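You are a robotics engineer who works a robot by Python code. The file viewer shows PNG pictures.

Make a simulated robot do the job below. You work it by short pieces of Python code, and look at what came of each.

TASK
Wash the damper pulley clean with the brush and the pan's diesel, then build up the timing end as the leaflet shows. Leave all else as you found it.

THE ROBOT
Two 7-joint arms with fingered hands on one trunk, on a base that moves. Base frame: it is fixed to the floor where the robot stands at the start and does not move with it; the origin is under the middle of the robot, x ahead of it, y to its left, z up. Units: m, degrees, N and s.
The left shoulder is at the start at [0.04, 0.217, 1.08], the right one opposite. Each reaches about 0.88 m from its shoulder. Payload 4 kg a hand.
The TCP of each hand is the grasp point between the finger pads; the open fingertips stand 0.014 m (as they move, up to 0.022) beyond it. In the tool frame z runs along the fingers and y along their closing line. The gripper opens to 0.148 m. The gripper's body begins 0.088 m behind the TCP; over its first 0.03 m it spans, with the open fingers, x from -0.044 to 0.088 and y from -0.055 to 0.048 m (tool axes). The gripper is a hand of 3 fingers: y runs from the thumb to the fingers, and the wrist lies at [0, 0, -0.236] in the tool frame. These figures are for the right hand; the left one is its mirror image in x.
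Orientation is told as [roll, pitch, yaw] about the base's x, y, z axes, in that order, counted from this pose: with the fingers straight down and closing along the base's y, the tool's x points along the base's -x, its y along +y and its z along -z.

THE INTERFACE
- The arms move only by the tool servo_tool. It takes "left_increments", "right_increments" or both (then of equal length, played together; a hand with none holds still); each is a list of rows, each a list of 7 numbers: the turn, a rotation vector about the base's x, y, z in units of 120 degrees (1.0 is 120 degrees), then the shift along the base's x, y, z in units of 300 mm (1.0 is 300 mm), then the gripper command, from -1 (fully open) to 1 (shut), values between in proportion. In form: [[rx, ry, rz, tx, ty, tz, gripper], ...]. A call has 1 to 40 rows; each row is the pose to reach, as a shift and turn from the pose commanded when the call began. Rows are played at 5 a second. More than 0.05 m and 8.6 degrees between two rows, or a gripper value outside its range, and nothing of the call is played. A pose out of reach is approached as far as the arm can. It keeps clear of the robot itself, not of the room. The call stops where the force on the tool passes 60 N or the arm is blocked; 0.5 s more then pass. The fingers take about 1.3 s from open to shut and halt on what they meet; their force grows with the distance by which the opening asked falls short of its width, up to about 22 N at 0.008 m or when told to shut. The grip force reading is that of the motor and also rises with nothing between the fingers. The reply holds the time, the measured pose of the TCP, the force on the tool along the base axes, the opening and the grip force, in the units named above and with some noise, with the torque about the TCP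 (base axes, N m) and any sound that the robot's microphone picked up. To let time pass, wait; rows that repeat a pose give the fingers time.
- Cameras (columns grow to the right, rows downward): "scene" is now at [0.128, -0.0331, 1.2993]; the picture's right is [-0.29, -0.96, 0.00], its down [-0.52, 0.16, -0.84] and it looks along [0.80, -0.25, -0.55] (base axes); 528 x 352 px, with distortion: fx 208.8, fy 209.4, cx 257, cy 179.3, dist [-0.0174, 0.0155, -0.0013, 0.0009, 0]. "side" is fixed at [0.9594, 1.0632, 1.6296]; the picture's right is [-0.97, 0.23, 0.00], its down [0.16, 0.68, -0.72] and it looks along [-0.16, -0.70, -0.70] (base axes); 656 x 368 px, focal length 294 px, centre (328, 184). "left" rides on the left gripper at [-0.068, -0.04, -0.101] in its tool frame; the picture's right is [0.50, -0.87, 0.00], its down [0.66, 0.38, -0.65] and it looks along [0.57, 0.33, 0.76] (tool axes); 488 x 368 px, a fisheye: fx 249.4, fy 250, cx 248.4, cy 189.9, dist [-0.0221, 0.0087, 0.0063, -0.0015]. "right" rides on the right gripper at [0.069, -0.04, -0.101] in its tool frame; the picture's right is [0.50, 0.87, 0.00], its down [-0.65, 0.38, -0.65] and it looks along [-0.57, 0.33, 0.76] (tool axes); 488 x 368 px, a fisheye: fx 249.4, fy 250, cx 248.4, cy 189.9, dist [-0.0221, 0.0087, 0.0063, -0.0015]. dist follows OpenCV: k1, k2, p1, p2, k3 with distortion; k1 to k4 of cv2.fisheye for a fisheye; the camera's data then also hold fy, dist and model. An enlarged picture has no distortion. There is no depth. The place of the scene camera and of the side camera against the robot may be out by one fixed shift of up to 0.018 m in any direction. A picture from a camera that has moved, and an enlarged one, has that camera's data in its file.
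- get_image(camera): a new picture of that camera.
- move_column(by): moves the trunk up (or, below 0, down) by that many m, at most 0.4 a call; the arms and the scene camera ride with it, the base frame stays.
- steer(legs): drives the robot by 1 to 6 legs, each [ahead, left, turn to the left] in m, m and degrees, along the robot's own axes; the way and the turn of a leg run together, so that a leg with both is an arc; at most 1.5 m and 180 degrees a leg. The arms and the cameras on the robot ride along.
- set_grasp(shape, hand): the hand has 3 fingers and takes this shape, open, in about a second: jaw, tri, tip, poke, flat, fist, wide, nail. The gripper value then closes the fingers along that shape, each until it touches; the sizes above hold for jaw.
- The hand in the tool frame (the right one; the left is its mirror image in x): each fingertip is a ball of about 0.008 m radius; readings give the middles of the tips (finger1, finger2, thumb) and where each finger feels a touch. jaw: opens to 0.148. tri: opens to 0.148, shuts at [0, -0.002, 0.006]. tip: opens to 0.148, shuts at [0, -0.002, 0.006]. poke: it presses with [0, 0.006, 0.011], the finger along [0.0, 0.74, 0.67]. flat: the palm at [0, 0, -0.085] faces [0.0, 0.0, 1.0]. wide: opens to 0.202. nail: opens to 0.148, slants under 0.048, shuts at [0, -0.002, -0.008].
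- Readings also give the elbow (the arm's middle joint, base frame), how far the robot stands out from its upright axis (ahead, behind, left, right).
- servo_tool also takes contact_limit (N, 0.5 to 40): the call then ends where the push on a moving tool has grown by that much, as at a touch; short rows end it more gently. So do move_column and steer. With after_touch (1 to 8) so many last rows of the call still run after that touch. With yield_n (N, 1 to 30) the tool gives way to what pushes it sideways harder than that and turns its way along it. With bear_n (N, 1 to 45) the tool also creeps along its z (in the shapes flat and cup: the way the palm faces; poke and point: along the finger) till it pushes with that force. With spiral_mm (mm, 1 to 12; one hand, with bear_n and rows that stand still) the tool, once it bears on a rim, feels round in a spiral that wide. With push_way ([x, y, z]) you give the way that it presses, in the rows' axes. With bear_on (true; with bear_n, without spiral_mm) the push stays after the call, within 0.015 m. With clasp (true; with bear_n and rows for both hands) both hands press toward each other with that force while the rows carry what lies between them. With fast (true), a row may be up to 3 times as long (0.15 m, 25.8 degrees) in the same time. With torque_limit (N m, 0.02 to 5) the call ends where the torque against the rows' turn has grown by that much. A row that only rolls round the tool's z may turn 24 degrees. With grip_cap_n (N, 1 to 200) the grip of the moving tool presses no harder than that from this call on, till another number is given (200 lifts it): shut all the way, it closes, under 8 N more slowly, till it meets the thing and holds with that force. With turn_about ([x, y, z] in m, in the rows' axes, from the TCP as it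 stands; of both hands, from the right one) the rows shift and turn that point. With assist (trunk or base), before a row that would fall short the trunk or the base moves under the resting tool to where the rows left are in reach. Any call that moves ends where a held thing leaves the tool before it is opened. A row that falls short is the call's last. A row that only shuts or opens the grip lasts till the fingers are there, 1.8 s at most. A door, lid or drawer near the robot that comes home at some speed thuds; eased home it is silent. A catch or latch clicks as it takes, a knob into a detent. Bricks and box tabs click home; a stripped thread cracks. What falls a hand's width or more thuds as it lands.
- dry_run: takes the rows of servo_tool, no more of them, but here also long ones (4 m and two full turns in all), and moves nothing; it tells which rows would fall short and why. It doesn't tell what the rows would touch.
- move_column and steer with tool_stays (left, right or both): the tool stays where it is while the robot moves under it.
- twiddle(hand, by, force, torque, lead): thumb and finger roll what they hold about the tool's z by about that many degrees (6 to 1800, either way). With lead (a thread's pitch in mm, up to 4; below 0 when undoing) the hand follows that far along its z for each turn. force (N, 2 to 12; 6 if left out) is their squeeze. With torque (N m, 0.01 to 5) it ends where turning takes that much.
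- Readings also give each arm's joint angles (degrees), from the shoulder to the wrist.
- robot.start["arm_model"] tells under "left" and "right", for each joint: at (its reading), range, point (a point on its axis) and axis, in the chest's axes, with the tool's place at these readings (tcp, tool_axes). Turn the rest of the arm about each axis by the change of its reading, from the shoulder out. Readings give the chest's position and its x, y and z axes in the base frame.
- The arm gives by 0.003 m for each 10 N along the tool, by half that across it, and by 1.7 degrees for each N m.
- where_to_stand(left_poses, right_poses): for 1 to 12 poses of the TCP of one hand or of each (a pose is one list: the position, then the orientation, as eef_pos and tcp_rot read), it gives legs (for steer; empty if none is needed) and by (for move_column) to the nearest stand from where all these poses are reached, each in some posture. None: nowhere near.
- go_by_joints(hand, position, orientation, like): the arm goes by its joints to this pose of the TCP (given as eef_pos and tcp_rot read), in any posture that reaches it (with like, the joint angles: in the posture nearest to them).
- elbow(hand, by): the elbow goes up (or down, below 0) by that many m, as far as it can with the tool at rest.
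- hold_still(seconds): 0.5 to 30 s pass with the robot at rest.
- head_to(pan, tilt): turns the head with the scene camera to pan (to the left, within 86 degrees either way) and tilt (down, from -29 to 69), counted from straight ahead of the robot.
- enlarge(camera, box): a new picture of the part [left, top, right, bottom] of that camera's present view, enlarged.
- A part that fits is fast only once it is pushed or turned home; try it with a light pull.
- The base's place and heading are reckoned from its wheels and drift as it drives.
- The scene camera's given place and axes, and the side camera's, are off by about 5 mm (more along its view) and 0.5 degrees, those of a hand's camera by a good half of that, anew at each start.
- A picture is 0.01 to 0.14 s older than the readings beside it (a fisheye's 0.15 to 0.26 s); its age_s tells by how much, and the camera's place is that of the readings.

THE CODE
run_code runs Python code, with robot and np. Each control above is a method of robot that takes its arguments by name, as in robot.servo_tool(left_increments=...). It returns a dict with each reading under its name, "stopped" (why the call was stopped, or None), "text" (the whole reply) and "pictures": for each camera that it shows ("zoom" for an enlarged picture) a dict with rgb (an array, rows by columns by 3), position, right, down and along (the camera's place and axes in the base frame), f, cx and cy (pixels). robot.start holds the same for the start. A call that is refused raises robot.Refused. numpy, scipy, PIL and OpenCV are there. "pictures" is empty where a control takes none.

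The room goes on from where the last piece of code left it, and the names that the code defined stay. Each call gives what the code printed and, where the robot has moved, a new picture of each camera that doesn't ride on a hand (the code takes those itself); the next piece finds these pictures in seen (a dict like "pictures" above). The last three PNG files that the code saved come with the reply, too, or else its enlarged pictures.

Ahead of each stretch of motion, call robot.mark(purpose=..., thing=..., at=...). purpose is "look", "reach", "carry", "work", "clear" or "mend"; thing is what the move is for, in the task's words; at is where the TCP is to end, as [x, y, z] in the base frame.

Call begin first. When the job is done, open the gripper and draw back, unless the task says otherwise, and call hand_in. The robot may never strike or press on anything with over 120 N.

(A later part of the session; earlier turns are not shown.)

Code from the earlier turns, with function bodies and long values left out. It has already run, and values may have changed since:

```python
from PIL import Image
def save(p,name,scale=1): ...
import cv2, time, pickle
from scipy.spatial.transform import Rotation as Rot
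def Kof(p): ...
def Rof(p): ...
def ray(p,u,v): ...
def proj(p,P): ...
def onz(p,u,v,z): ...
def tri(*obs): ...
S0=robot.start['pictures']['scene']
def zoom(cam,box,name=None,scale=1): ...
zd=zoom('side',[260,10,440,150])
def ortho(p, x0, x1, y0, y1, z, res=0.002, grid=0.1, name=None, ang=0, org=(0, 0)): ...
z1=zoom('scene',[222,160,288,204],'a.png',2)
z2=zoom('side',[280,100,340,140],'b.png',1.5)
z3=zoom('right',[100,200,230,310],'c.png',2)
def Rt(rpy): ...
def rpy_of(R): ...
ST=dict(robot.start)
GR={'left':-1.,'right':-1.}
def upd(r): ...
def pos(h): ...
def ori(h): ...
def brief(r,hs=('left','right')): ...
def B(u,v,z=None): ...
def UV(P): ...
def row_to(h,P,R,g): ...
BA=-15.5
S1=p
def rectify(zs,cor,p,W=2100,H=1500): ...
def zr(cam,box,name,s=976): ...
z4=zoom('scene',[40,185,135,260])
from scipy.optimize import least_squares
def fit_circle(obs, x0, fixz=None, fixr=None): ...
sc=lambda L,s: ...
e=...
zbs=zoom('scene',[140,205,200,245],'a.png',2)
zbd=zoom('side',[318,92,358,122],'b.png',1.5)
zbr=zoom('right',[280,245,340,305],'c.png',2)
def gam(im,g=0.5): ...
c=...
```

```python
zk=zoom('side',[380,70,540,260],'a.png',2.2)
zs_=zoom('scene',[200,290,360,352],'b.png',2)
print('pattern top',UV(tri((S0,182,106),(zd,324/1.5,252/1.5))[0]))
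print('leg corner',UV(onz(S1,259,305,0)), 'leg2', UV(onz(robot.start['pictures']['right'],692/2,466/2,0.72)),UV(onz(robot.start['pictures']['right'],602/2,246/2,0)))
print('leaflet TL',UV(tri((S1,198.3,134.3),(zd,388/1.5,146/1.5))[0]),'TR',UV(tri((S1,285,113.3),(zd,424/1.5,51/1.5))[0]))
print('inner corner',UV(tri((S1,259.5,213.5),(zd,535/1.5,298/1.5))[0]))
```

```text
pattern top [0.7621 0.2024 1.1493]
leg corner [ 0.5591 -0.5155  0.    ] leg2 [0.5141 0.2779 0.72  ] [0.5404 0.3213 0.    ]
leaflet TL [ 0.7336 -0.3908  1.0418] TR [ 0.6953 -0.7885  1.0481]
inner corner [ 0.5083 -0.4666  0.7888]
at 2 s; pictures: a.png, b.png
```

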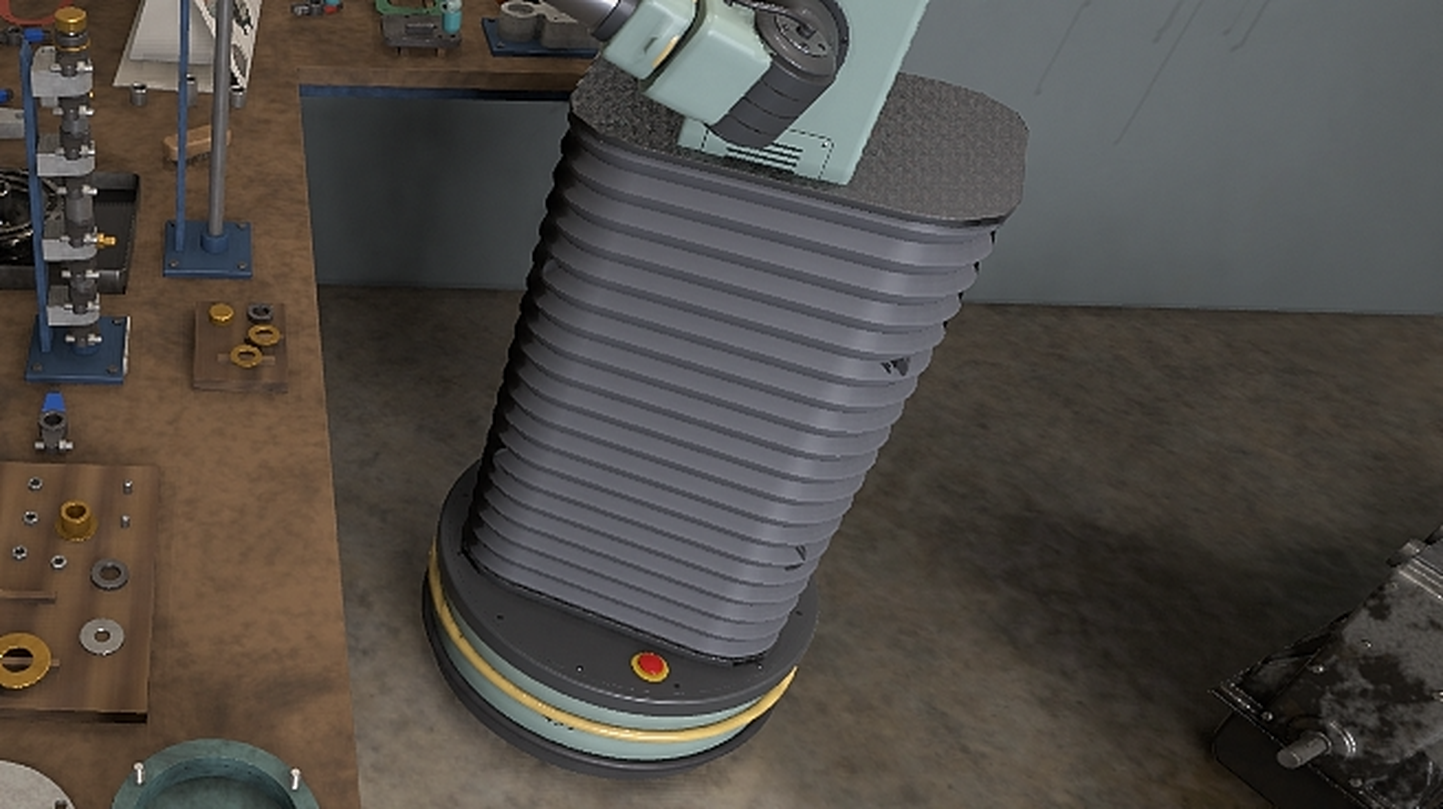

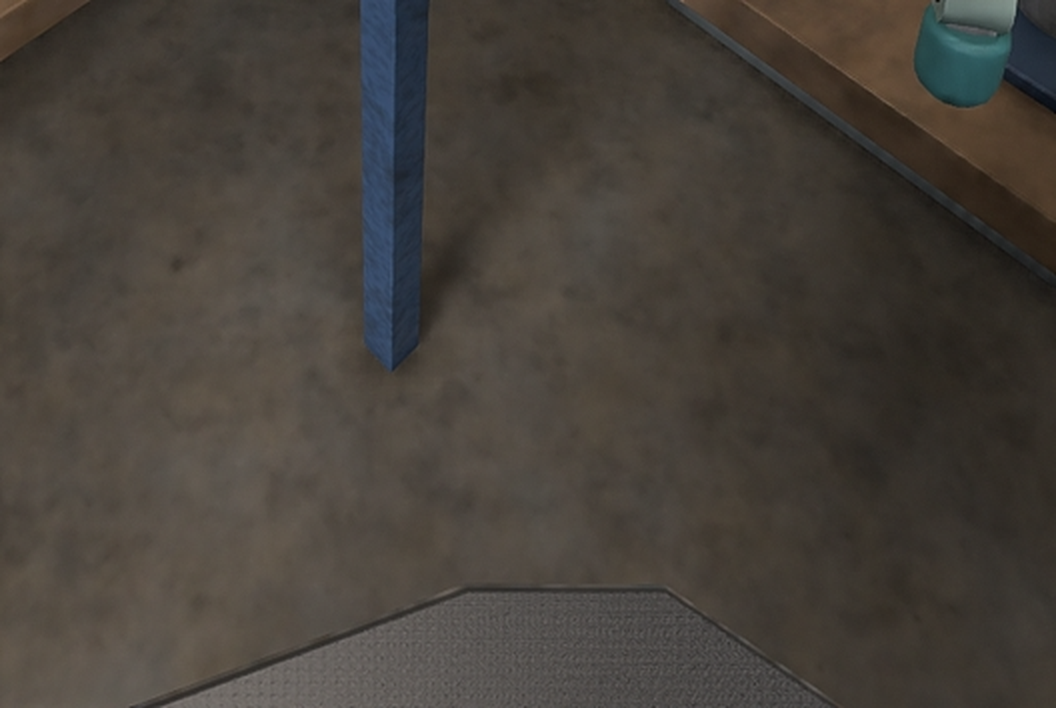

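```python
def inrobot(P):
    x,y,h=ST['robot x, y, heading']; c,s=np.cos(np.radians(h)),np.sin(np.radians(h)); d=np.array(P[:2])-[x,y]
    return np.array([c*d[0]+s*d[1],-s*d[0]+c*d[1]]+list(P[2:]))
for z in (0.9,0.93,0.96):
    print(z,[inrobot(onz(zs_,a/2,b/2,z)) for a,b in[(465,587),(668,588)]],[inrobot(onz(zk,a/2.2,b/2.2,z)) for a,b in[(570,105),(605,140),(900,218),(1000,220),(1028,130)]])
AM=robot.start['arm_model']
def fk_chest(h,q):
    m=AM[h]; Rm=np.eye(3); t=np.zeros(3); pts=[]; axs=[]
    for i in range(7):
        p=np.array(m['point'][i]); a=np.array(m['axis'][i]); a=a/np.linalg.norm(a)
        pts.append(Rm@p+t); axs.append(Rm@a)
        Ri=Rot.from_rotvec(a*np.radians(q[i]-m['at'][i])).as_matrix()
        t=Rm@(p-Ri@p)+t; Rm=Rm@Ri
    return Rm@np.array(m['tcp'])+t, Rm@np.array(m['tool_axes']).T, np.array(pts), np.array(axs)
def chest(): return np.array(ST['chest position']),np.array(ST['chest axes']).T
def fk(h,q,ch=None):
    c,A=ch or chest(); p,R,pts,axs=fk_chest(h,q); return c+A@p,A@R,c+pts@A.T
for h in ('left','right'):
    p,R,pts=fk(h,ST[h+'_joint angles']); print(h,p,pos(h),rpy_of(R)); print(pts)
    P=fk_chest(h,ST[h+'_joint angles'])[2]; print(np.linalg.norm(P[3]-P[1]),np.linalg.norm(P[5]-P[3]))
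r=robot.where_to_stand(right_poses=[list(B(0.885,-0.015,0.835))+[0,0,0],list(B(0.66,-0.21,0.79))+[0,0,18]]); print(r['text'])
```

```text
0.9 [array([ 0.2548, -0.0942,  0.9   ]), array([ 0.24  , -0.1417,  0.9   ])] [array([ 0.2429, -0.0434,  0.9   ]), array([0.1853, 0.0218, 0.9   ]), array([-0.133 ,  0.0428,  0.9   ]), array([-0.2278, -0.0023,  0.9   ]), array([-0.2497, -0.2318,  0.9   ])]
0.93 [array([ 0.2451, -0.0896,  0.93  ]), array([ 0.2315, -0.1335,  0.93  ])] [array([0.2342, 0.0173, 0.93  ]), array([0.179 , 0.0798, 0.93  ]), array([-0.1262,  0.0999,  0.93  ]), array([-0.217 ,  0.0567,  0.93  ]), array([-0.2381, -0.1634,  0.93  ])]
0.96 [array([ 0.2355, -0.085 ,  0.96  ]), array([ 0.223 , -0.1253,  0.96  ])] [array([0.2256, 0.078 , 0.96  ]), array([0.1728, 0.1379, 0.96  ]), array([-0.1194,  0.1571,  0.96  ]), array([-0.2063,  0.1157,  0.96  ]), array([-0.2265, -0.0949,  0.96  ])]
left [ 0.3639 -0.2621  1.0103] [ 0.3652 -0.2663  1.0081] [  0.0937  -0.1591 -40.5776]
[[ 0.1257  0.0852  1.0802]
 [ 0.1714  0.1384  1.0803]
 [ 0.2662  0.1029  1.1224]
 [ 0.4758 -0.0072  1.2234]
 [ 0.4562 -0.0978  1.2387]
 [ 0.3632 -0.2619  1.2461]
 [ 0.3633 -0.2619  1.191 ]]
0.36648507571655714 0.27938863443673406
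right [ 0.0912 -0.439   0.995 ] [ 0.0932 -0.4418  0.9927] [  0.1348  -0.1405 -40.6997]
[[-0.0651 -0.1369  1.08  ]
 [-0.1108 -0.1902  1.08  ]
 [-0.1291 -0.2976  1.0913]
 [-0.1454 -0.5514  1.1316]
 [-0.0621 -0.5328  1.1707]
 [ 0.0904 -0.439   1.2307]
 [ 0.0906 -0.439   1.1757]]
0.3665138125802053 0.2794309306160182
legs: [[0.225, 0.075, 0.0], [0.0, 0.0, 60.0]]
by: 0.0
at 2 s; pictures: scene, side
```

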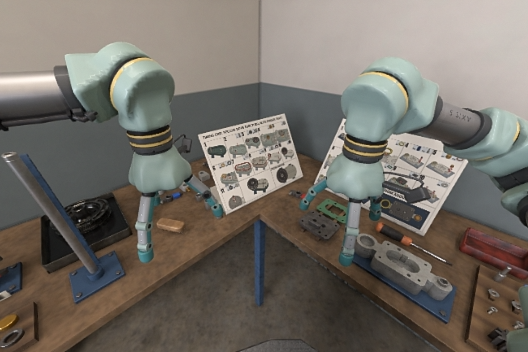

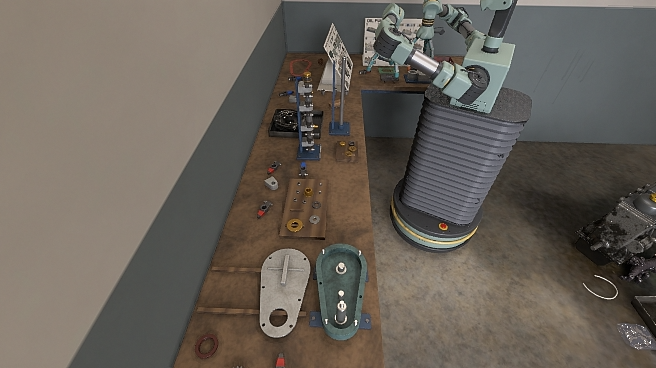

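```python
from scipy.spatial.transform import Slerp
from scipy.ndimage import gaussian_filter1d
def dense(h,wps,v,w,blend):
    P=[pos(h)];R=[ori(h)];G=[GR[h]]
    for wp in wps:
        wp=list(wp)+[None]*(3-len(wp))
        P.append(P[-1] if wp[0] is None else np.array(wp[0],float))
        R.append(R[-1] if wp[1] is None else (np.array(wp[1]) if np.ndim(wp[1])==2 else Rt(wp[1])))
        G.append(G[-1] if wp[2] is None else wp[2])
    T=[0]
    for i in range(1,len(P)):
        a=np.degrees(Rot.from_matrix(R[i]@R[i-1].T).magnitude())
        T.append(T[-1]+max(np.linalg.norm(P[i]-P[i-1])/v,a/w,abs(G[i]-G[i-1])/0.45,1e-3))
    T=np.array(T); n=600; s=np.linspace(0,T[-1],n)
    Pd=np.stack([np.interp(s,T,np.array(P)[:,k]) for k in range(3)],1); Gd=np.interp(s,T,G)
    q=Slerp(T,Rot.from_matrix(np.array(R)))(np.clip(s,0,T[-1])).as_quat()
    for i in range(1,n):
        if q[i]@q[i-1]<0: q[i]=-q[i]
    if len(P)>2 and blend>0:
        sg=blend/T[-1]*n; k=min(int(4*sg)+1,n-1)
        def sm(X):
            E=np.concatenate([2*X[0]-X[1:k+1][::-1],X,2*X[-1]-X[-k-1:-1][::-1]]); return gaussian_filter1d(E,sg,axis=0,mode='nearest')[k:k+n]
        Pd=sm(Pd); q=sm(q)
    return T[-1],Pd,q/np.linalg.norm(q,axis=1,keepdims=True),Gd
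def ease(n):
    vv=np.ones(n)
    if n>=5: vv[0]=vv[-1]=0.4; vv[1]=vv[-2]=0.8
    elif n>=3: vv[0]=vv[-1]=0.6
    return np.cumsum(vv)/vv.sum(),vv.sum()
def plan(paths,v=0.04,w=7.5,blend=0.5,nmin=1,eas=True):
    D={h:dense(h,wps,v,w,blend) for h,wps in paths.items()}
    T=max(d[0] for d in D.values()); n=max(nmin,int(np.ceil(T)))
    while eas and ease(n)[1]<T: n+=1
    s=ease(n)[0] if eas else np.arange(1,n+1)/n
    out={}
    for h,(t,Pd,q,Gd) in D.items():
        x=s*599; ix=np.arange(600)
        f=lambda X:np.stack([np.interp(x,ix,X[:,k]) for k in range(X.shape[1])],1)
        out[h]=[(p,Rot.from_quat(qq).as_matrix(),float(g)) for p,qq,g in zip(f(Pd),f(q),np.interp(x,ix,Gd))]
    return out
def play(pl,show=True,dry=False,**kw):
    n=len(next(iter(pl.values()))); i=0
    while i<n:
        m=n-i if n-i<=40 else min(40,(n-i+1)//2 if n-i<=80 else 40)
        a={h+'_increments':[row_to(h,p,R,np.clip(g,-1,1)) for p,R,g in L[i:i+m]] for h,L in pl.items()}
        if dry:
            if n>40: a={h+'_increments':[row_to(h,p,R,np.clip(g,-1,1)) for p,R,g in [L[int(j)] for j in np.linspace(0,n-1,40)]] for h,L in pl.items()}
            r=robot.dry_run(**a); print('DRY',n,'rows:',' | '.join(l for l in r['text'].split('\n') if 'fingertips at' not in l)); return r
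        r=upd(robot.servo_tool(**a,**kw))
        for h,L in pl.items(): GR[h]=float(np.clip(L[i+m-1][2],-1,1))
        i+=m
        if r['stopped']: break
    if show: brief(r,tuple(pl.keys()))
    return r
def go(h,*wps,v=0.04,w=7.5,blend=0.5,nmin=1,eas=True,hold=0,**kw):
    pl=plan({h:wps},v,w,blend,nmin,eas); pl[h]+=[pl[h][-1]]*hold
    return play(pl,**kw)
def go2(L,Rr,v=0.04,w=7.5,blend=0.5,nmin=1,**kw): return play(plan({'left':L,'right':Rr},v,w,blend,nmin),**kw)
def fromrobot(p,st=None):
    x,y,h=st if st is not None else ST['robot x, y, heading']; c,s=np.cos(np.radians(h)),np.sin(np.radians(h))
    return np.array([x+c*p[0]-s*p[1],y+s*p[0]+c*p[1],p[2]])
def heading(): return ST['robot x, y, heading'][2]
def ik(h,P,R,q0,ch=None,elbow=None,we=0.05):
    lo,hi=np.array(AM[h]['range']).T
    def res(q):
        p,Rr,pts=fk(h,q,ch)
        e=np.concatenate([(p-P),0.25*Rot.from_matrix(Rr@R.T).as_rotvec(),2e-5*(q-q0)])
        if elbow is not None: e=np.concatenate([e,we*(pts[3]-elbow)])
        return e
    s=least_squares(res,np.clip(q0,lo+1,hi-1),bounds=(lo,hi),x_scale=50.); return s.x,np.linalg.norm(s.fun[:6])
def chest_at(st,z):
    return np.array([st[0],st[1],z]),Rot.from_euler('z',st[2],degrees=True).as_matrix()
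stW=list(B(0.245,-0.05))+[BA+35]; print(stW)
for nm,P,yaw in [('brush',B(0.655,-0.215,0.79),18),('dip',B(0.76,-0.02,0.81),70),('far',B(0.95,-0.015,0.86),70),('left',B(0.885,0.05,0.86),0)]:
    q,e=ik('right',P,Rt([0,0,yaw]),np.array(ST['right_joint angles']),chest_at(stW,1.2)); print(nm,q.round(0),round(e,4),UV(fk('right',q,chest_at(stW,1.2))[2][3]))
```

```text
[np.float64(0.22272754223219976), np.float64(-0.11365492479960407), 19.5]
brush [  58.   82. -100.  135. -146.   77.  131.] 0.0 [ 0.6556 -0.4623  1.1558]
dip [  69.   52.  -90.  107. -136.   94.   69.] 0.0 [ 0.7424 -0.2912  1.111 ]
far [  78.   40.  -86.   58. -125.   98.   27.] 0.0 [ 0.7588 -0.2139  1.1403]
left [  73.   37.  -78.   71. -136.  105.  109.] 0.0 [ 0.7541 -0.196   1.1173]
at 2 s; pictures: none, as the robot has not moved
```

```python
Rr0=robot.start['pictures']['right']
print([UV(onz(Rr0,a/2,b/2,0.77)) for a,b in[(128,3),(430,247),(750,527)]])
def drive_to(x,y,hd,**kw):
    x0,y0,h0=ST['robot x, y, heading']; th=np.radians((hd-h0+180)%360-180)
    d=inrobot([x,y])[:2]
    if abs(th)>1e-3:
        V=np.array([[np.sin(th),-(1-np.cos(th))],[1-np.cos(th),np.sin(th)]])/th; d=np.linalg.solve(V,d)
    r=upd(robot.steer(legs=[[float(d[0]),float(d[1]),float(np.degrees(th))]],**kw)); return r
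def stand(): 
    x,y,h=ST['robot x, y, heading']; print('stand uv',UV([x,y]),'hd',round(h-BA,1),'chest z',ST['chest position'][2])
robot.mark(purpose='reach',thing='brush',at=list(B(0.655,-0.215,0.80)))
h=heading()
r=go2([(fromrobot([0.31,0.22,1.0]),[0,0,h])],[(fromrobot([0.25,-0.37,0.97]),[0,0,h])])
r=upd(robot.move_column(by=0.14))
r=drive_to(*B(0.232,-0.05),BA+35); brief(r); stand()
r=upd(robot.head_to(pan=-35,tilt=45)); print(r['pictures'].keys())
```

```text
[array([ 0.5002, -0.4491,  0.77  ]), array([ 0.5054, -0.1489,  0.77  ]), array([0.4975, 0.4079, 0.77  ])]
t=5.3 stop=None
 left p=[0.3792, -0.0349, 1.0014] rot=[-0.2, -0.2, -40.6] F=[0.4, 0.4, -0.2] T=[0.01, -0.02, -0.04] w=0.1478 gf=0.1 el=[0.5117, 0.2108, 1.198]
 right p=[-0.0511, -0.4444, 0.9715] rot=[0.1, 0.0, -40.7] F=[0.6, 0.6, 1.0] T=[-0.01, -0.01, -0.02] w=0.1478 gf=0.0 el=[-0.3058, -0.4983, 1.1031]
  left joints allow a turn about the tool's z of: [120.0, -220.0] | right joints allow a turn about the tool's z of: [80.0, -260.0]
t=10.7 stop=None
 left p=[0.4381, 0.197, 1.1402] rot=[0.0, -0.1, 17.8] F=[0.6, -0.1, 0.0] T=[0.01, 0.0, -0.02] w=0.1478 gf=0.1 el=[0.2976, 0.4371, 1.3371]
 right p=[0.5636, -0.3846, 1.1095] rot=[0.1, 0.2, 17.8] F=[-0.7, -0.1, 0.0] T=[-0.01, 0.01, -0.01] w=0.1478 gf=0.2 el=[0.4749, -0.6298, 1.2374]
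stand uv [ 0.2281 -0.0481] hd 33.2 chest z 1.2195
dict_keys([])
at 12 s; pictures: scene, side
```

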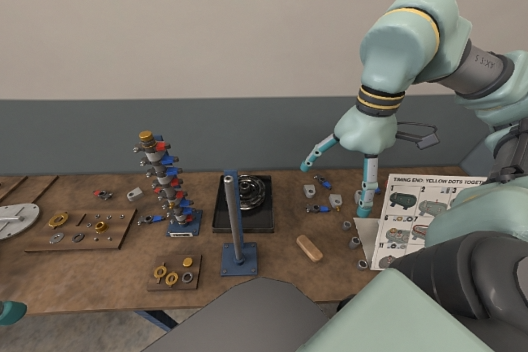

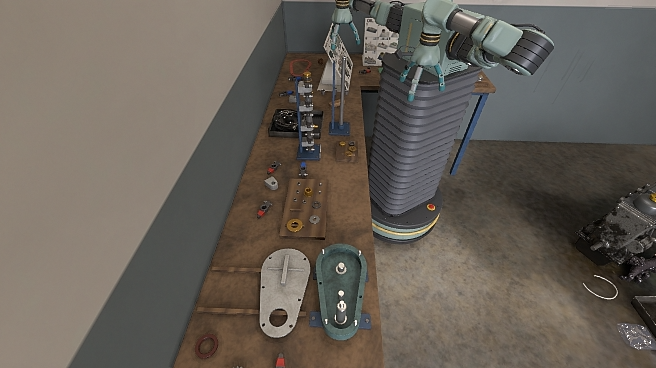

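```python
S2=seen['scene']
zp=zoom('scene',[212,168,282,214]); save(gam(zp['rgb'],0.6),'a.png',2.2)
pr=robot.get_image(camera='right')['pictures']['right']; save(pr,'b.png',1.5)
uv=proj(pr,B(0.885,-0.015,0.82)); print(uv)
zq=zoom('right',[uv[0]-45,uv[1]-45,uv[0]+45,uv[1]+45]); save(gam(zq['rgb'],0.6),'c.png',2.2)
```

```text
[192.7463 201.8865]
at 12 s; pictures: a.png, b.png, c.png
```

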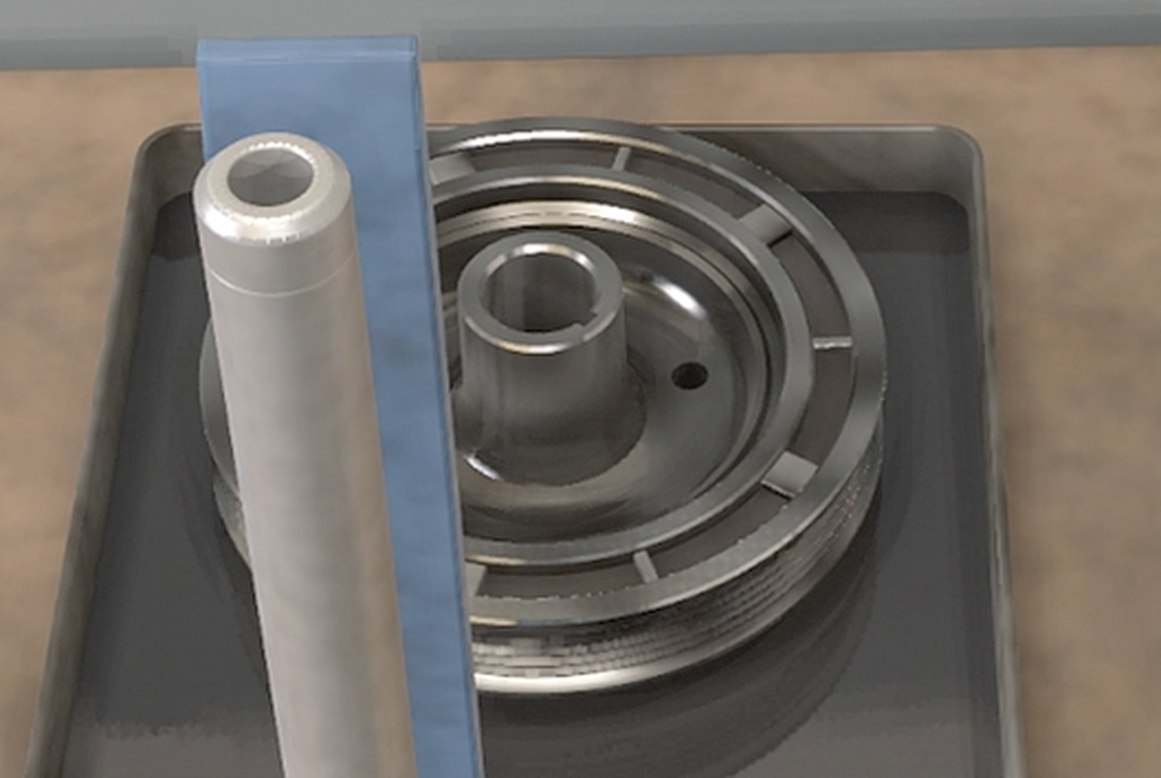

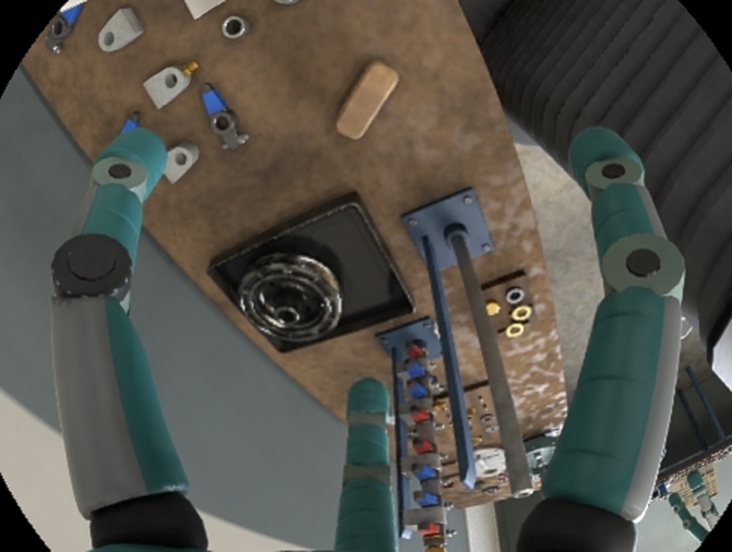

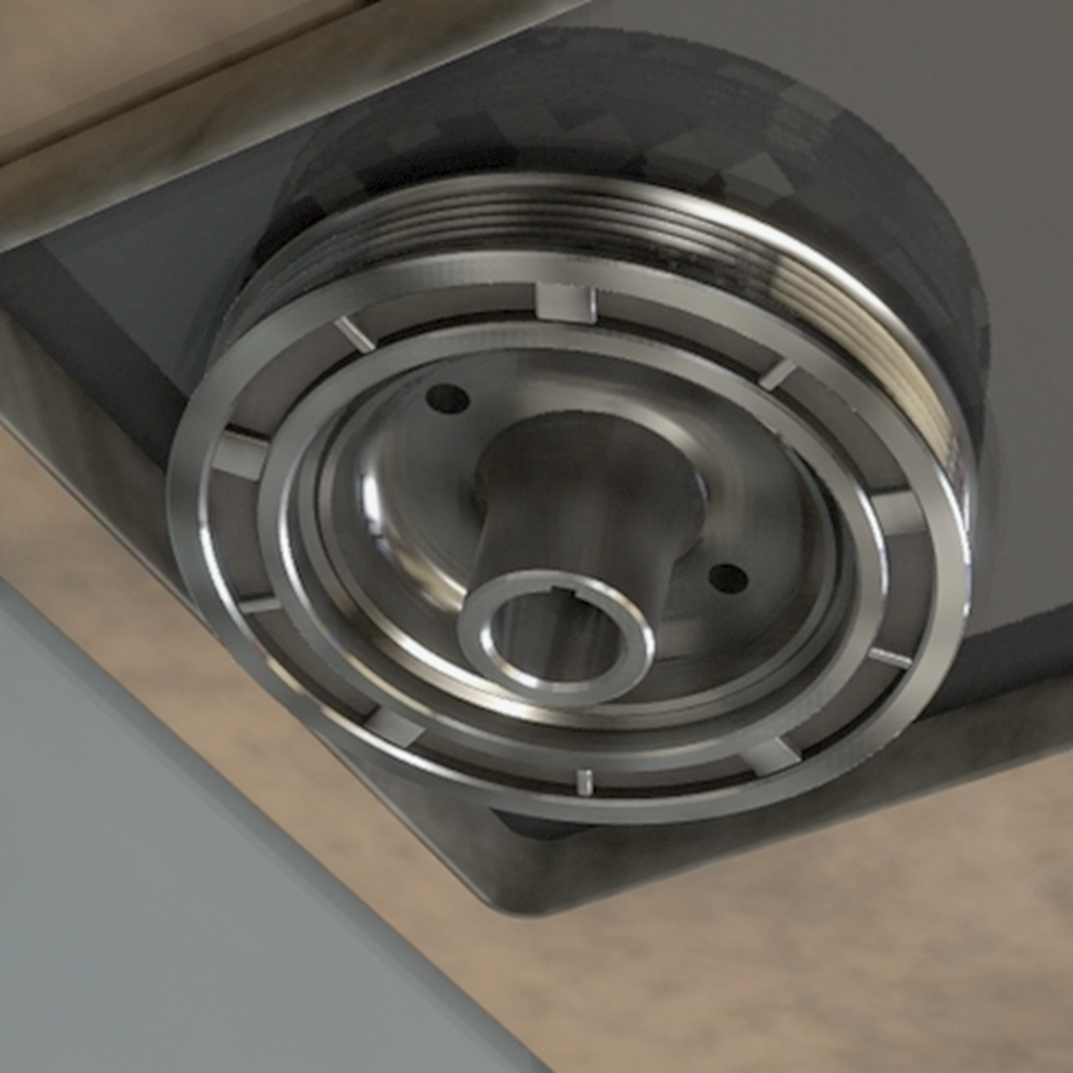

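```python
PICS=[]
def snap(h,name=None,scale=1):
    r=upd(robot.get_image(camera=h)); p=r['pictures'][h]
    if h in('left','right'): p['tcp']=pos(h); p['Rt']=ori(h); p['hand']=h
    PICS.append(p)
    if name: save(p,name,scale)
    return p
def zat(cam,P,half=40,name=None,scale=1,g=1,base=None):
    p=base or robot.get_image(camera=cam)['pictures'][cam]
    u,v=proj(p,P); H,W=p['rgb'].shape[:2]
    hx,hy=(half,half) if np.isscalar(half) else half
    u=min(max(u,hx),W-hx); v=min(max(v,hy),H-hy)
    z=zoom(cam,[round(u-hx),round(v-hy),round(u+hx),round(v+hy)])
    if cam in('left','right'): z['tcp']=pos(cam); z['Rt']=ori(cam); z['hand']=cam
    z['stand']=list(ST['robot x, y, heading'])
    if name: save(gam(z['rgb'],g),name,scale)
    return z
def orthoB(p,c,half,z,res=0.0002,grid=0.01,name=None,g=1):
    hx,hy=(half,half) if np.isscalar(half) else half
    q=dict(p); q['rgb']=gam(p['rgb'],g)
    return ortho(q,c[0]-hx,c[0]+hx,c[1]-hy,c[1]+hy,z,res,grid,name,ang=BA)
def side_by(ims,name):
    H=max(i.shape[0] for i in ims); Image.fromarray(np.concatenate([np.pad(i,((0,H-i.shape[0]),(0,4),(0,0))) for i in ims],1)).save(name)
zb1=zat('right',B(0.655,-0.215,0.80),45); zb2=zat('scene',B(0.655,-0.215,0.80),(42,28))
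side_by([orthoB(z,(0.655,-0.215),0.07,0.80,res=0.00025) for z in (zb1,zb2)],'a.png')
```

```text
at 12 s; pictures: a.png
```

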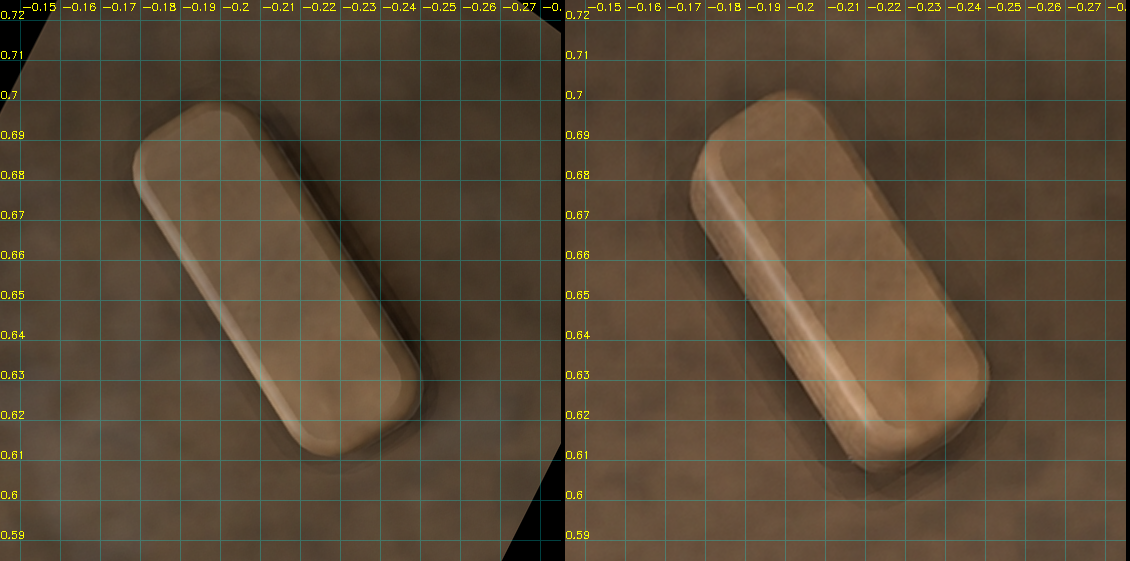

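```python
def gw(w,full=0.148): return float(np.clip(1-2*w/full,-1,1))
BR0=B(0.656,-0.214,0.80); Rb=Rt([0,0,17])
Pg=BR0+0.0087*Rb[:,1]
r=go('right',([Pg[0],Pg[1],0.865],Rb,gw(0.09)))
print(r['right_fingertips'])
zb3=zat('right',BR0,90)
side_by([orthoB(z,(0.655,-0.215),0.07,0.80,res=0.00025) for z in (zb1,zb3)],'a.png')
p=snap('right','b.png',1.5)
```

```text
t=13.3 stop=None
 right p=[0.5704, -0.3817, 1.0074] rot=[0.0, 0.3, 17.2] F=[0.8, -0.6, 0.2] T=[0.0, 0.0, -0.01] w=0.1205 gf=4.1 el=[0.4569, -0.6377, 1.2212]
  right hand out of reach, approached as far as the arm can: row 4 (row 4: joint 4 at its end (1 is at the shoulder); short by 0.02 m and 0.0 degrees) | right joints allow a turn about the tool's z of: [60.0, -280.0]
[[0.0563, 0.0339, 0.0065], [-0.0572, 0.0326, 0.0054], [0.0004, -0.0669, 0.0058]]
at 13 s; pictures: scene, side, a.png, b.png
```

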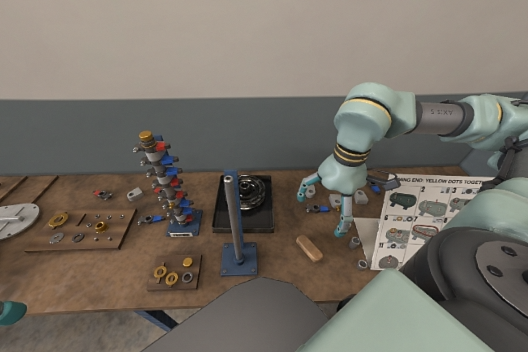

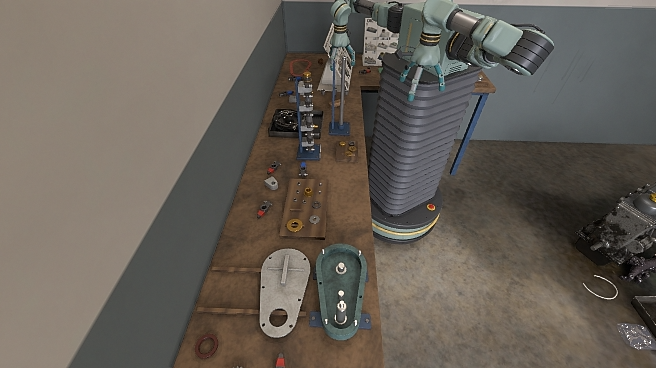

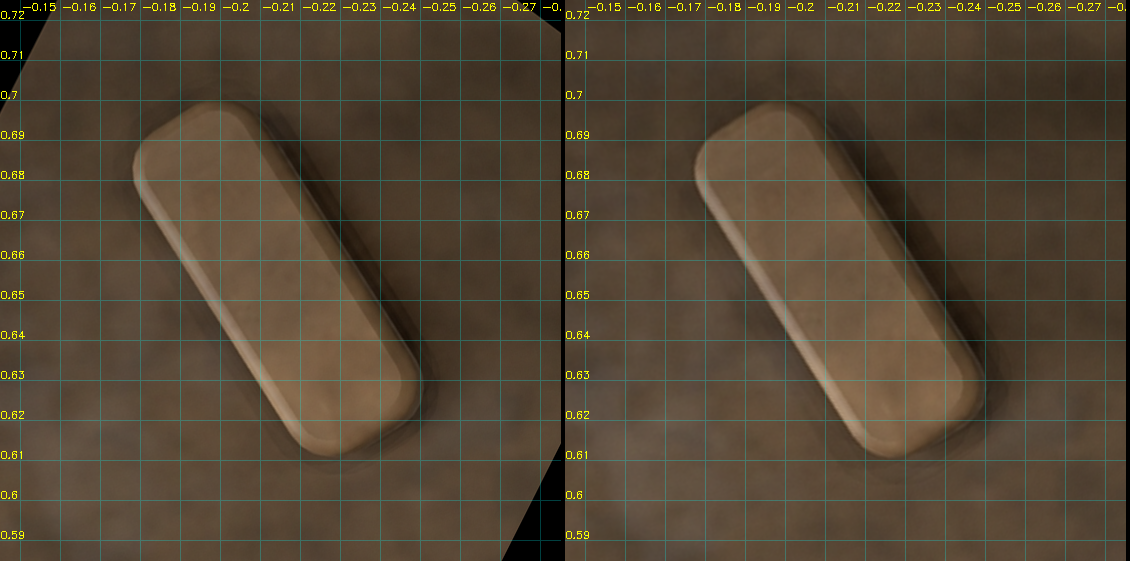

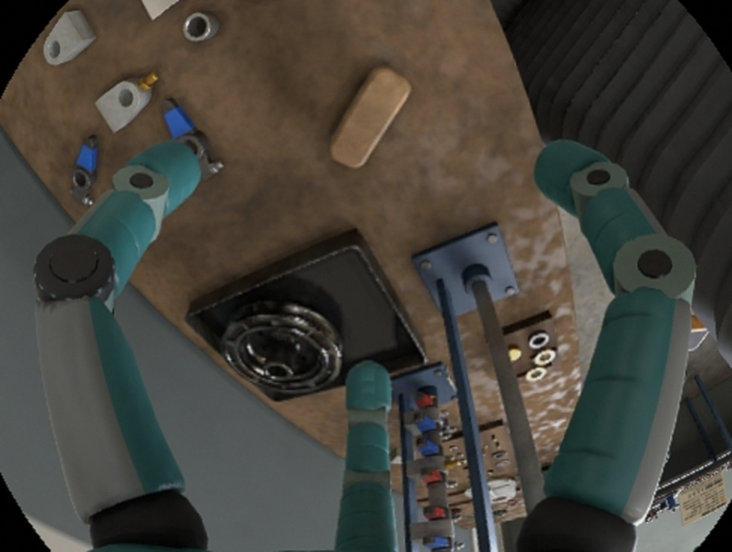

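```python
_play=play
def play(pl,show=True,dry=False,check=True,**kw):
    if dry: return _play(pl,dry=True)
    if check:
        n=len(next(iter(pl.values()))); idx=range(n) if n<=40 else [int(j) for j in np.linspace(0,n-1,40)]
        r=robot.dry_run(**{h+'_increments':[row_to(h,L[j][0],L[j][1],np.clip(L[j][2],-1,1)) for j in idx] for h,L in pl.items()})
        if 'every row is in reach' not in r['text']:
            raise RuntimeError('DRY: '+' | '.join(l for l in r['text'].split('\n') if 'fingertips at' not in l))
    return _play(pl,show=show,**kw)
GR['right']=gw(0.12)
r=go('right',([Pg[0],Pg[1],0.85],Rb,gw(0.085)))
print(r['right_fingertips'],r['right_joint angles'])
zb4=zat('right',BR0,110)
side_by([orthoB(z,(0.655,-0.215),0.07,0.80,res=0.00025) for z in (zb1,zb4)],'a.png')
p=snap('right','b.png',1.5)
```

```text
t=15.9 stop=None
 right p=[0.571, -0.3731, 0.85] rot=[-0.1, 0.3, 17.3] F=[0.7, -0.1, -0.6] T=[-0.01, 0.01, -0.02] w=0.0847 gf=0.0 el=[0.4872, -0.6221, 1.1842]
  right joints allow a turn about the tool's z of: [50.0, -300.0]
[[0.0424, 0.0243, 0.0054], [-0.0448, 0.0248, 0.0064], [-0.0003, -0.0506, 0.0061]] [63.8, 82.4, -94.9, 138.3, -141.3, 86.6, 125.3]
at 16 s; pictures: scene, side, a.png, b.png
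```

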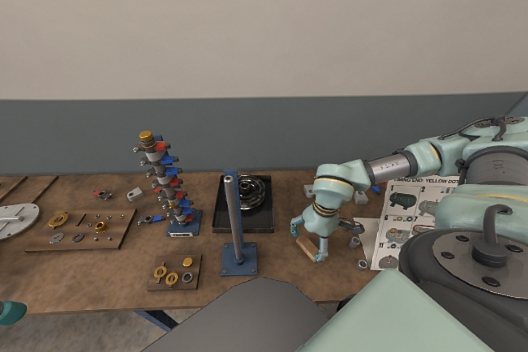

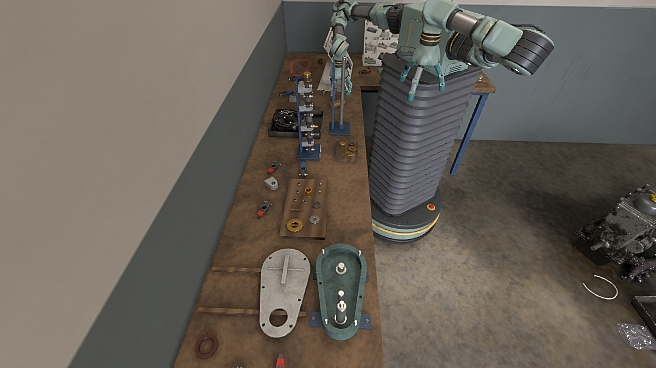

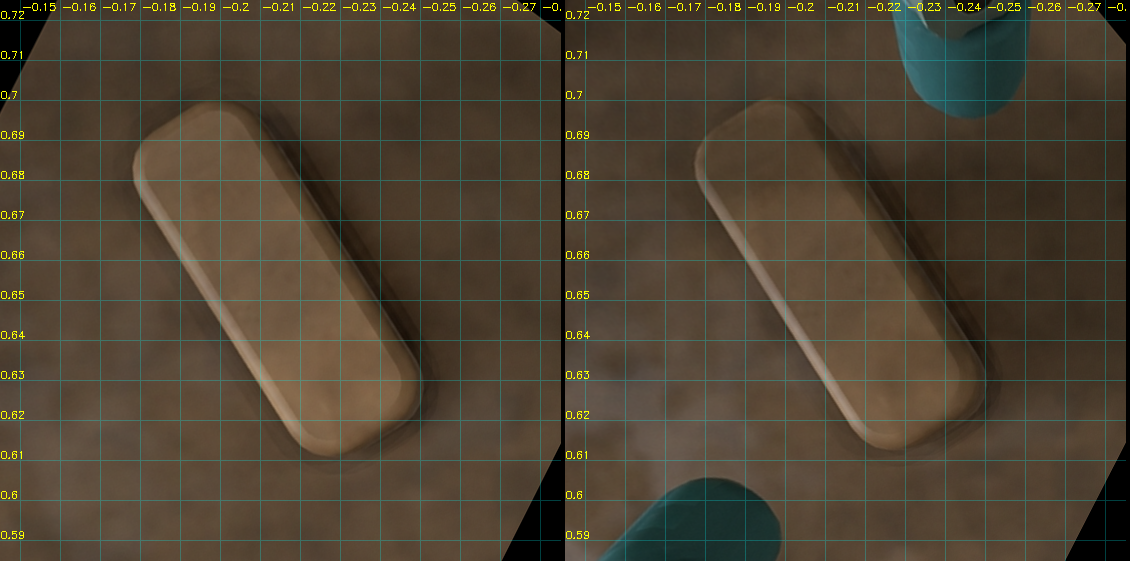

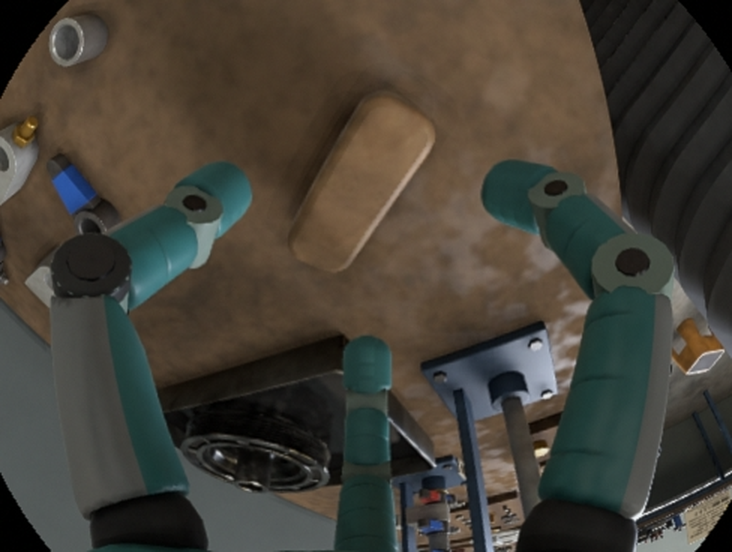

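```python
def gray_ortho(p,c,half,z,res):
    return cv2.cvtColor(orthoB(p,c,half,z,res,grid=0),cv2.COLOR_RGB2GRAY).astype(np.float32)
def sweep(p1,p2,c,half,zs,res=0.0003,hp=6):
    out=[]
    for z in zs:
        a=gray_ortho(p1,c,half,z,res); b=gray_ortho(p2,c,half,z,res)
        a=cv2.GaussianBlur(a,(0,0),1)-cv2.GaussianBlur(a,(0,0),hp); b=cv2.GaussianBlur(b,(0,0),1)-cv2.GaussianBlur(b,(0,0),hp)
        out.append((a*b).sum()/np.sqrt((a*a).sum()*(b*b).sum()+1e-9))
    i=int(np.argmax(out)); return round(zs[i],4),round(out[i],2)
zs_=np.arange(0.75,0.85,0.0005)
pA,pB,pC=PICS[0],PICS[1],PICS[2]
for c in [(0.59,-0.26),(0.72,-0.17),(0.60,-0.15),(0.69,-0.27)]: print(c,sweep(pA,pC,c,0.018,zs_,0.0005),sweep(pB,pC,c,0.018,zs_,0.0005))
zq2=zat('right',B(0.885,-0.015,0.82),60)
print('ring',[sweep(zq,zq2,c,0.012,zs_) for c in [(0.83,-0.05),(0.86,-0.075),(0.82,-0.015)]])
zh=zat('scene',pos('right')+[0,0,0.04],(60,40),'a.png',1.6)
side_by([orthoB(z,(0.885,-0.015),0.1,0.82,res=0.0004,g=0.6) for z in (zq,zq2)],'b.png')
```

```text
Traceback (most recent call last):
  File "code24", line 12, in <module>
    pA,pB,pC=PICS[0],PICS[1],PICS[2]
                             ~~~~^^^
IndexError: list index out of range
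at 16 s; pictures: none, as the robot has not moved
```

```python
pA,pB,pC=pr,PICS[0],PICS[1]
for c in [(0.59,-0.26),(0.72,-0.17),(0.60,-0.15),(0.69,-0.27)]: print(c,sweep(pA,pC,c,0.018,zs_,0.0005),sweep(pB,pC,c,0.018,zs_,0.0005))
zq2=zat('right',B(0.885,-0.015,0.82),60)
print('ring',[sweep(zq,zq2,c,0.012,zs_) for c in [(0.83,-0.05),(0.86,-0.075),(0.82,-0.015)]])
zh=zat('scene',pos('right')+[0,0,0.04],(60,40),'a.png',1.6)
side_by([orthoB(z,(0.885,-0.015),0.1,0.82,res=0.0004,g=0.6) for z in (zq,zq2)],'b.png')
```

```text
(0.59, -0.26) (np.float64(0.849), np.float32(0.1)) (np.float64(0.849), np.float32(0.11))
(0.72, -0.17) (np.float64(0.8445), np.float32(0.36)) (np.float64(0.844), np.float32(0.25))
(0.6, -0.15) (np.float64(0.8395), np.float32(0.18)) (np.float64(0.8385), np.float32(0.15))
(0.69, -0.27) (np.float64(0.769), np.float32(0.39)) (np.float64(0.7725), np.float32(0.59))
ring [(np.float64(0.8165), np.float32(0.58)), (np.float64(0.8165), np.float32(0.63)), (np.float64(0.8015), np.float32(0.55))]
at 16 s; pictures: a.png, b.png
```

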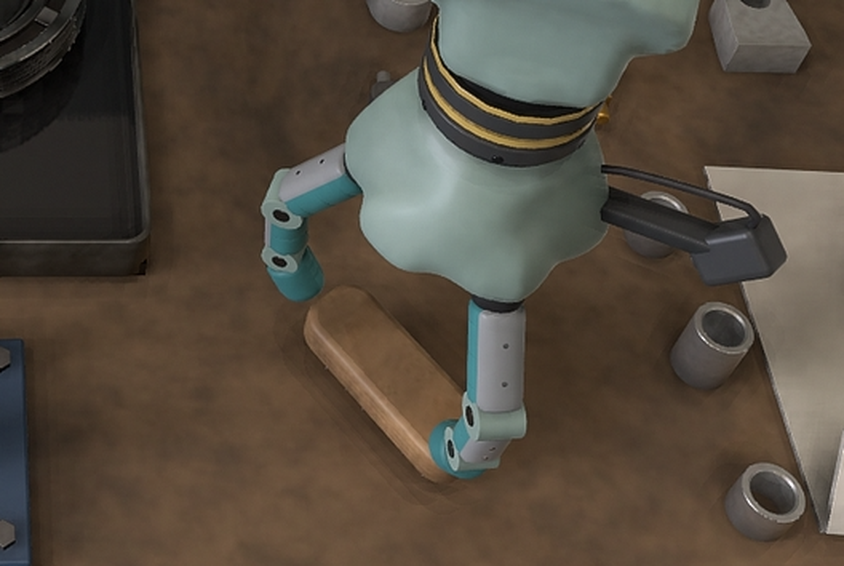

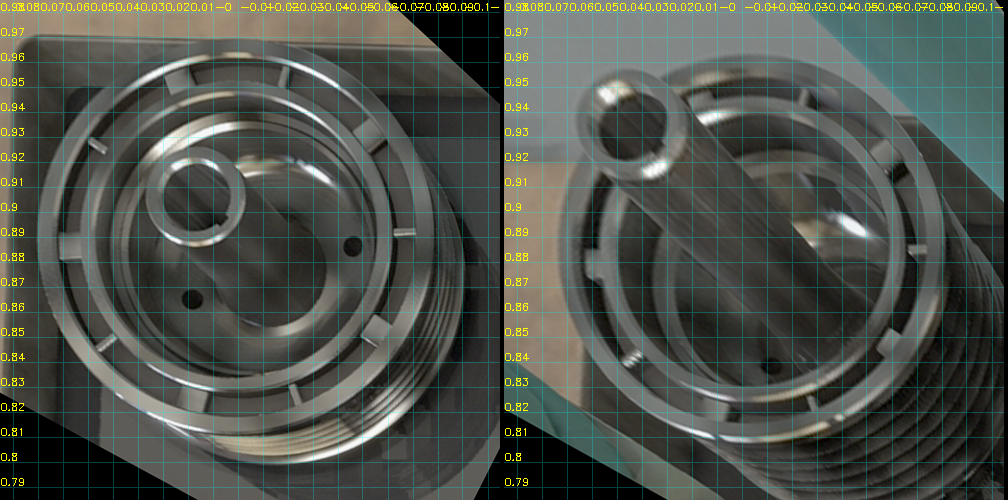

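```python
Pg=B(0.6565,-0.2135,0.80)+0.0087*Rb[:,1]
r=go('right',([Pg[0],Pg[1],0.798],Rb,gw(0.072)),v=0.025)
r=go('right',(None,None,1.0),eas=False)
print(r['right_fingertips']); 
p=snap('right','a.png',1.5)
BRUSH_TCP=pos('right').copy(); BRUSH_R=ori('right').copy()
```

```text
t=17.1 stop=None
 right p=[0.5746, -0.3714, 0.7975] rot=[0.2, -0.2, 16.8] F=[1.0, 0.4, -0.5] T=[-0.01, 0.0, -0.04] w=0.0707 gf=0.1 el=[0.5061, -0.6088, 1.1671]
  right joints allow a turn about the tool's z of: [40.0, -310.0]
t=18.7 stop=None
 right p=[0.5739, -0.3705, 0.8007] rot=[0.2, -0.2, 16.8] F=[0.0, -0.2, 2.5] T=[0.01, 0.01, 0.01] w=0.0396 gf=22.1 el=[0.5022, -0.6121, 1.1659]
  left_mean force: [-0.05, -0.05, 0.25] | right_mean force: [-0.16, 0.1, 0.82] | right_touch: [[0.0056, 0.009, 0.0092], [-0.0063, 0.0093, 0.0077], [-0.0007, -0.0263, 0.0061]] | right joints allow a turn about the tool's z of: [40.0, -310.0]
[[0.0078, 0.0132, -0.0002], [-0.0072, 0.0131, -0.0006], [0.0011, -0.0321, 0.0051]]
at 19 s; pictures: scene, side, a.png
```

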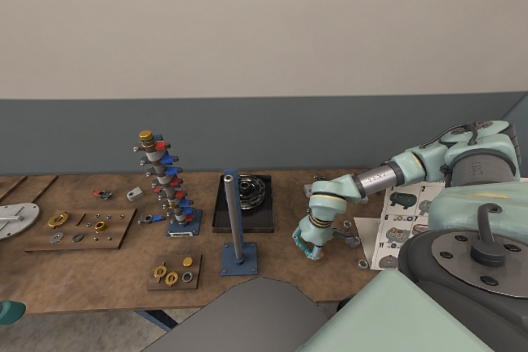

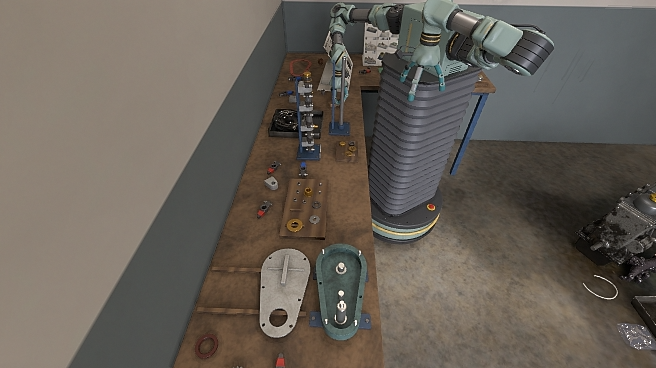

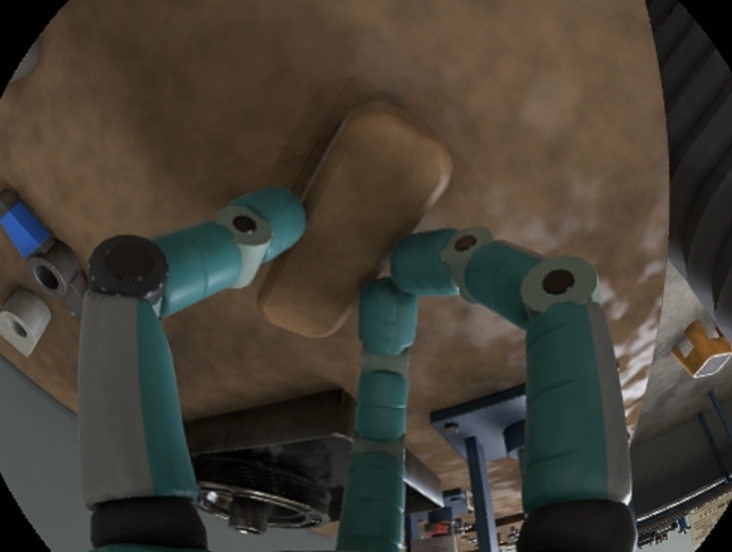

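```python
z=zat('right',pos('right')+[0,0,-0.005],85); 
def mark_pts(z,Ps,col=(255,0,0),im=None,r=2):
    im=(z['rgb'] if im is None else im).copy()
    for P in Ps:
        u,v=proj(z,P); cv2.circle(im,(int(round(u)),int(round(v))),r,col,-1)
    return im
T=lambda h,p:pos(h)+ori(h)@np.array(p)
im=mark_pts(z,[T('right',p) for p in ST['right_fingertips']]); im=mark_pts(z,[T('right',p) for p in r['right_touch']],(255,255,0),im)
save(im,'a.png',1.8)
z=zat('scene',pos('right')+[0,0,0.01],(42,28),'b.png',2)
```

```text
at 19 s; pictures: a.png, b.png
```

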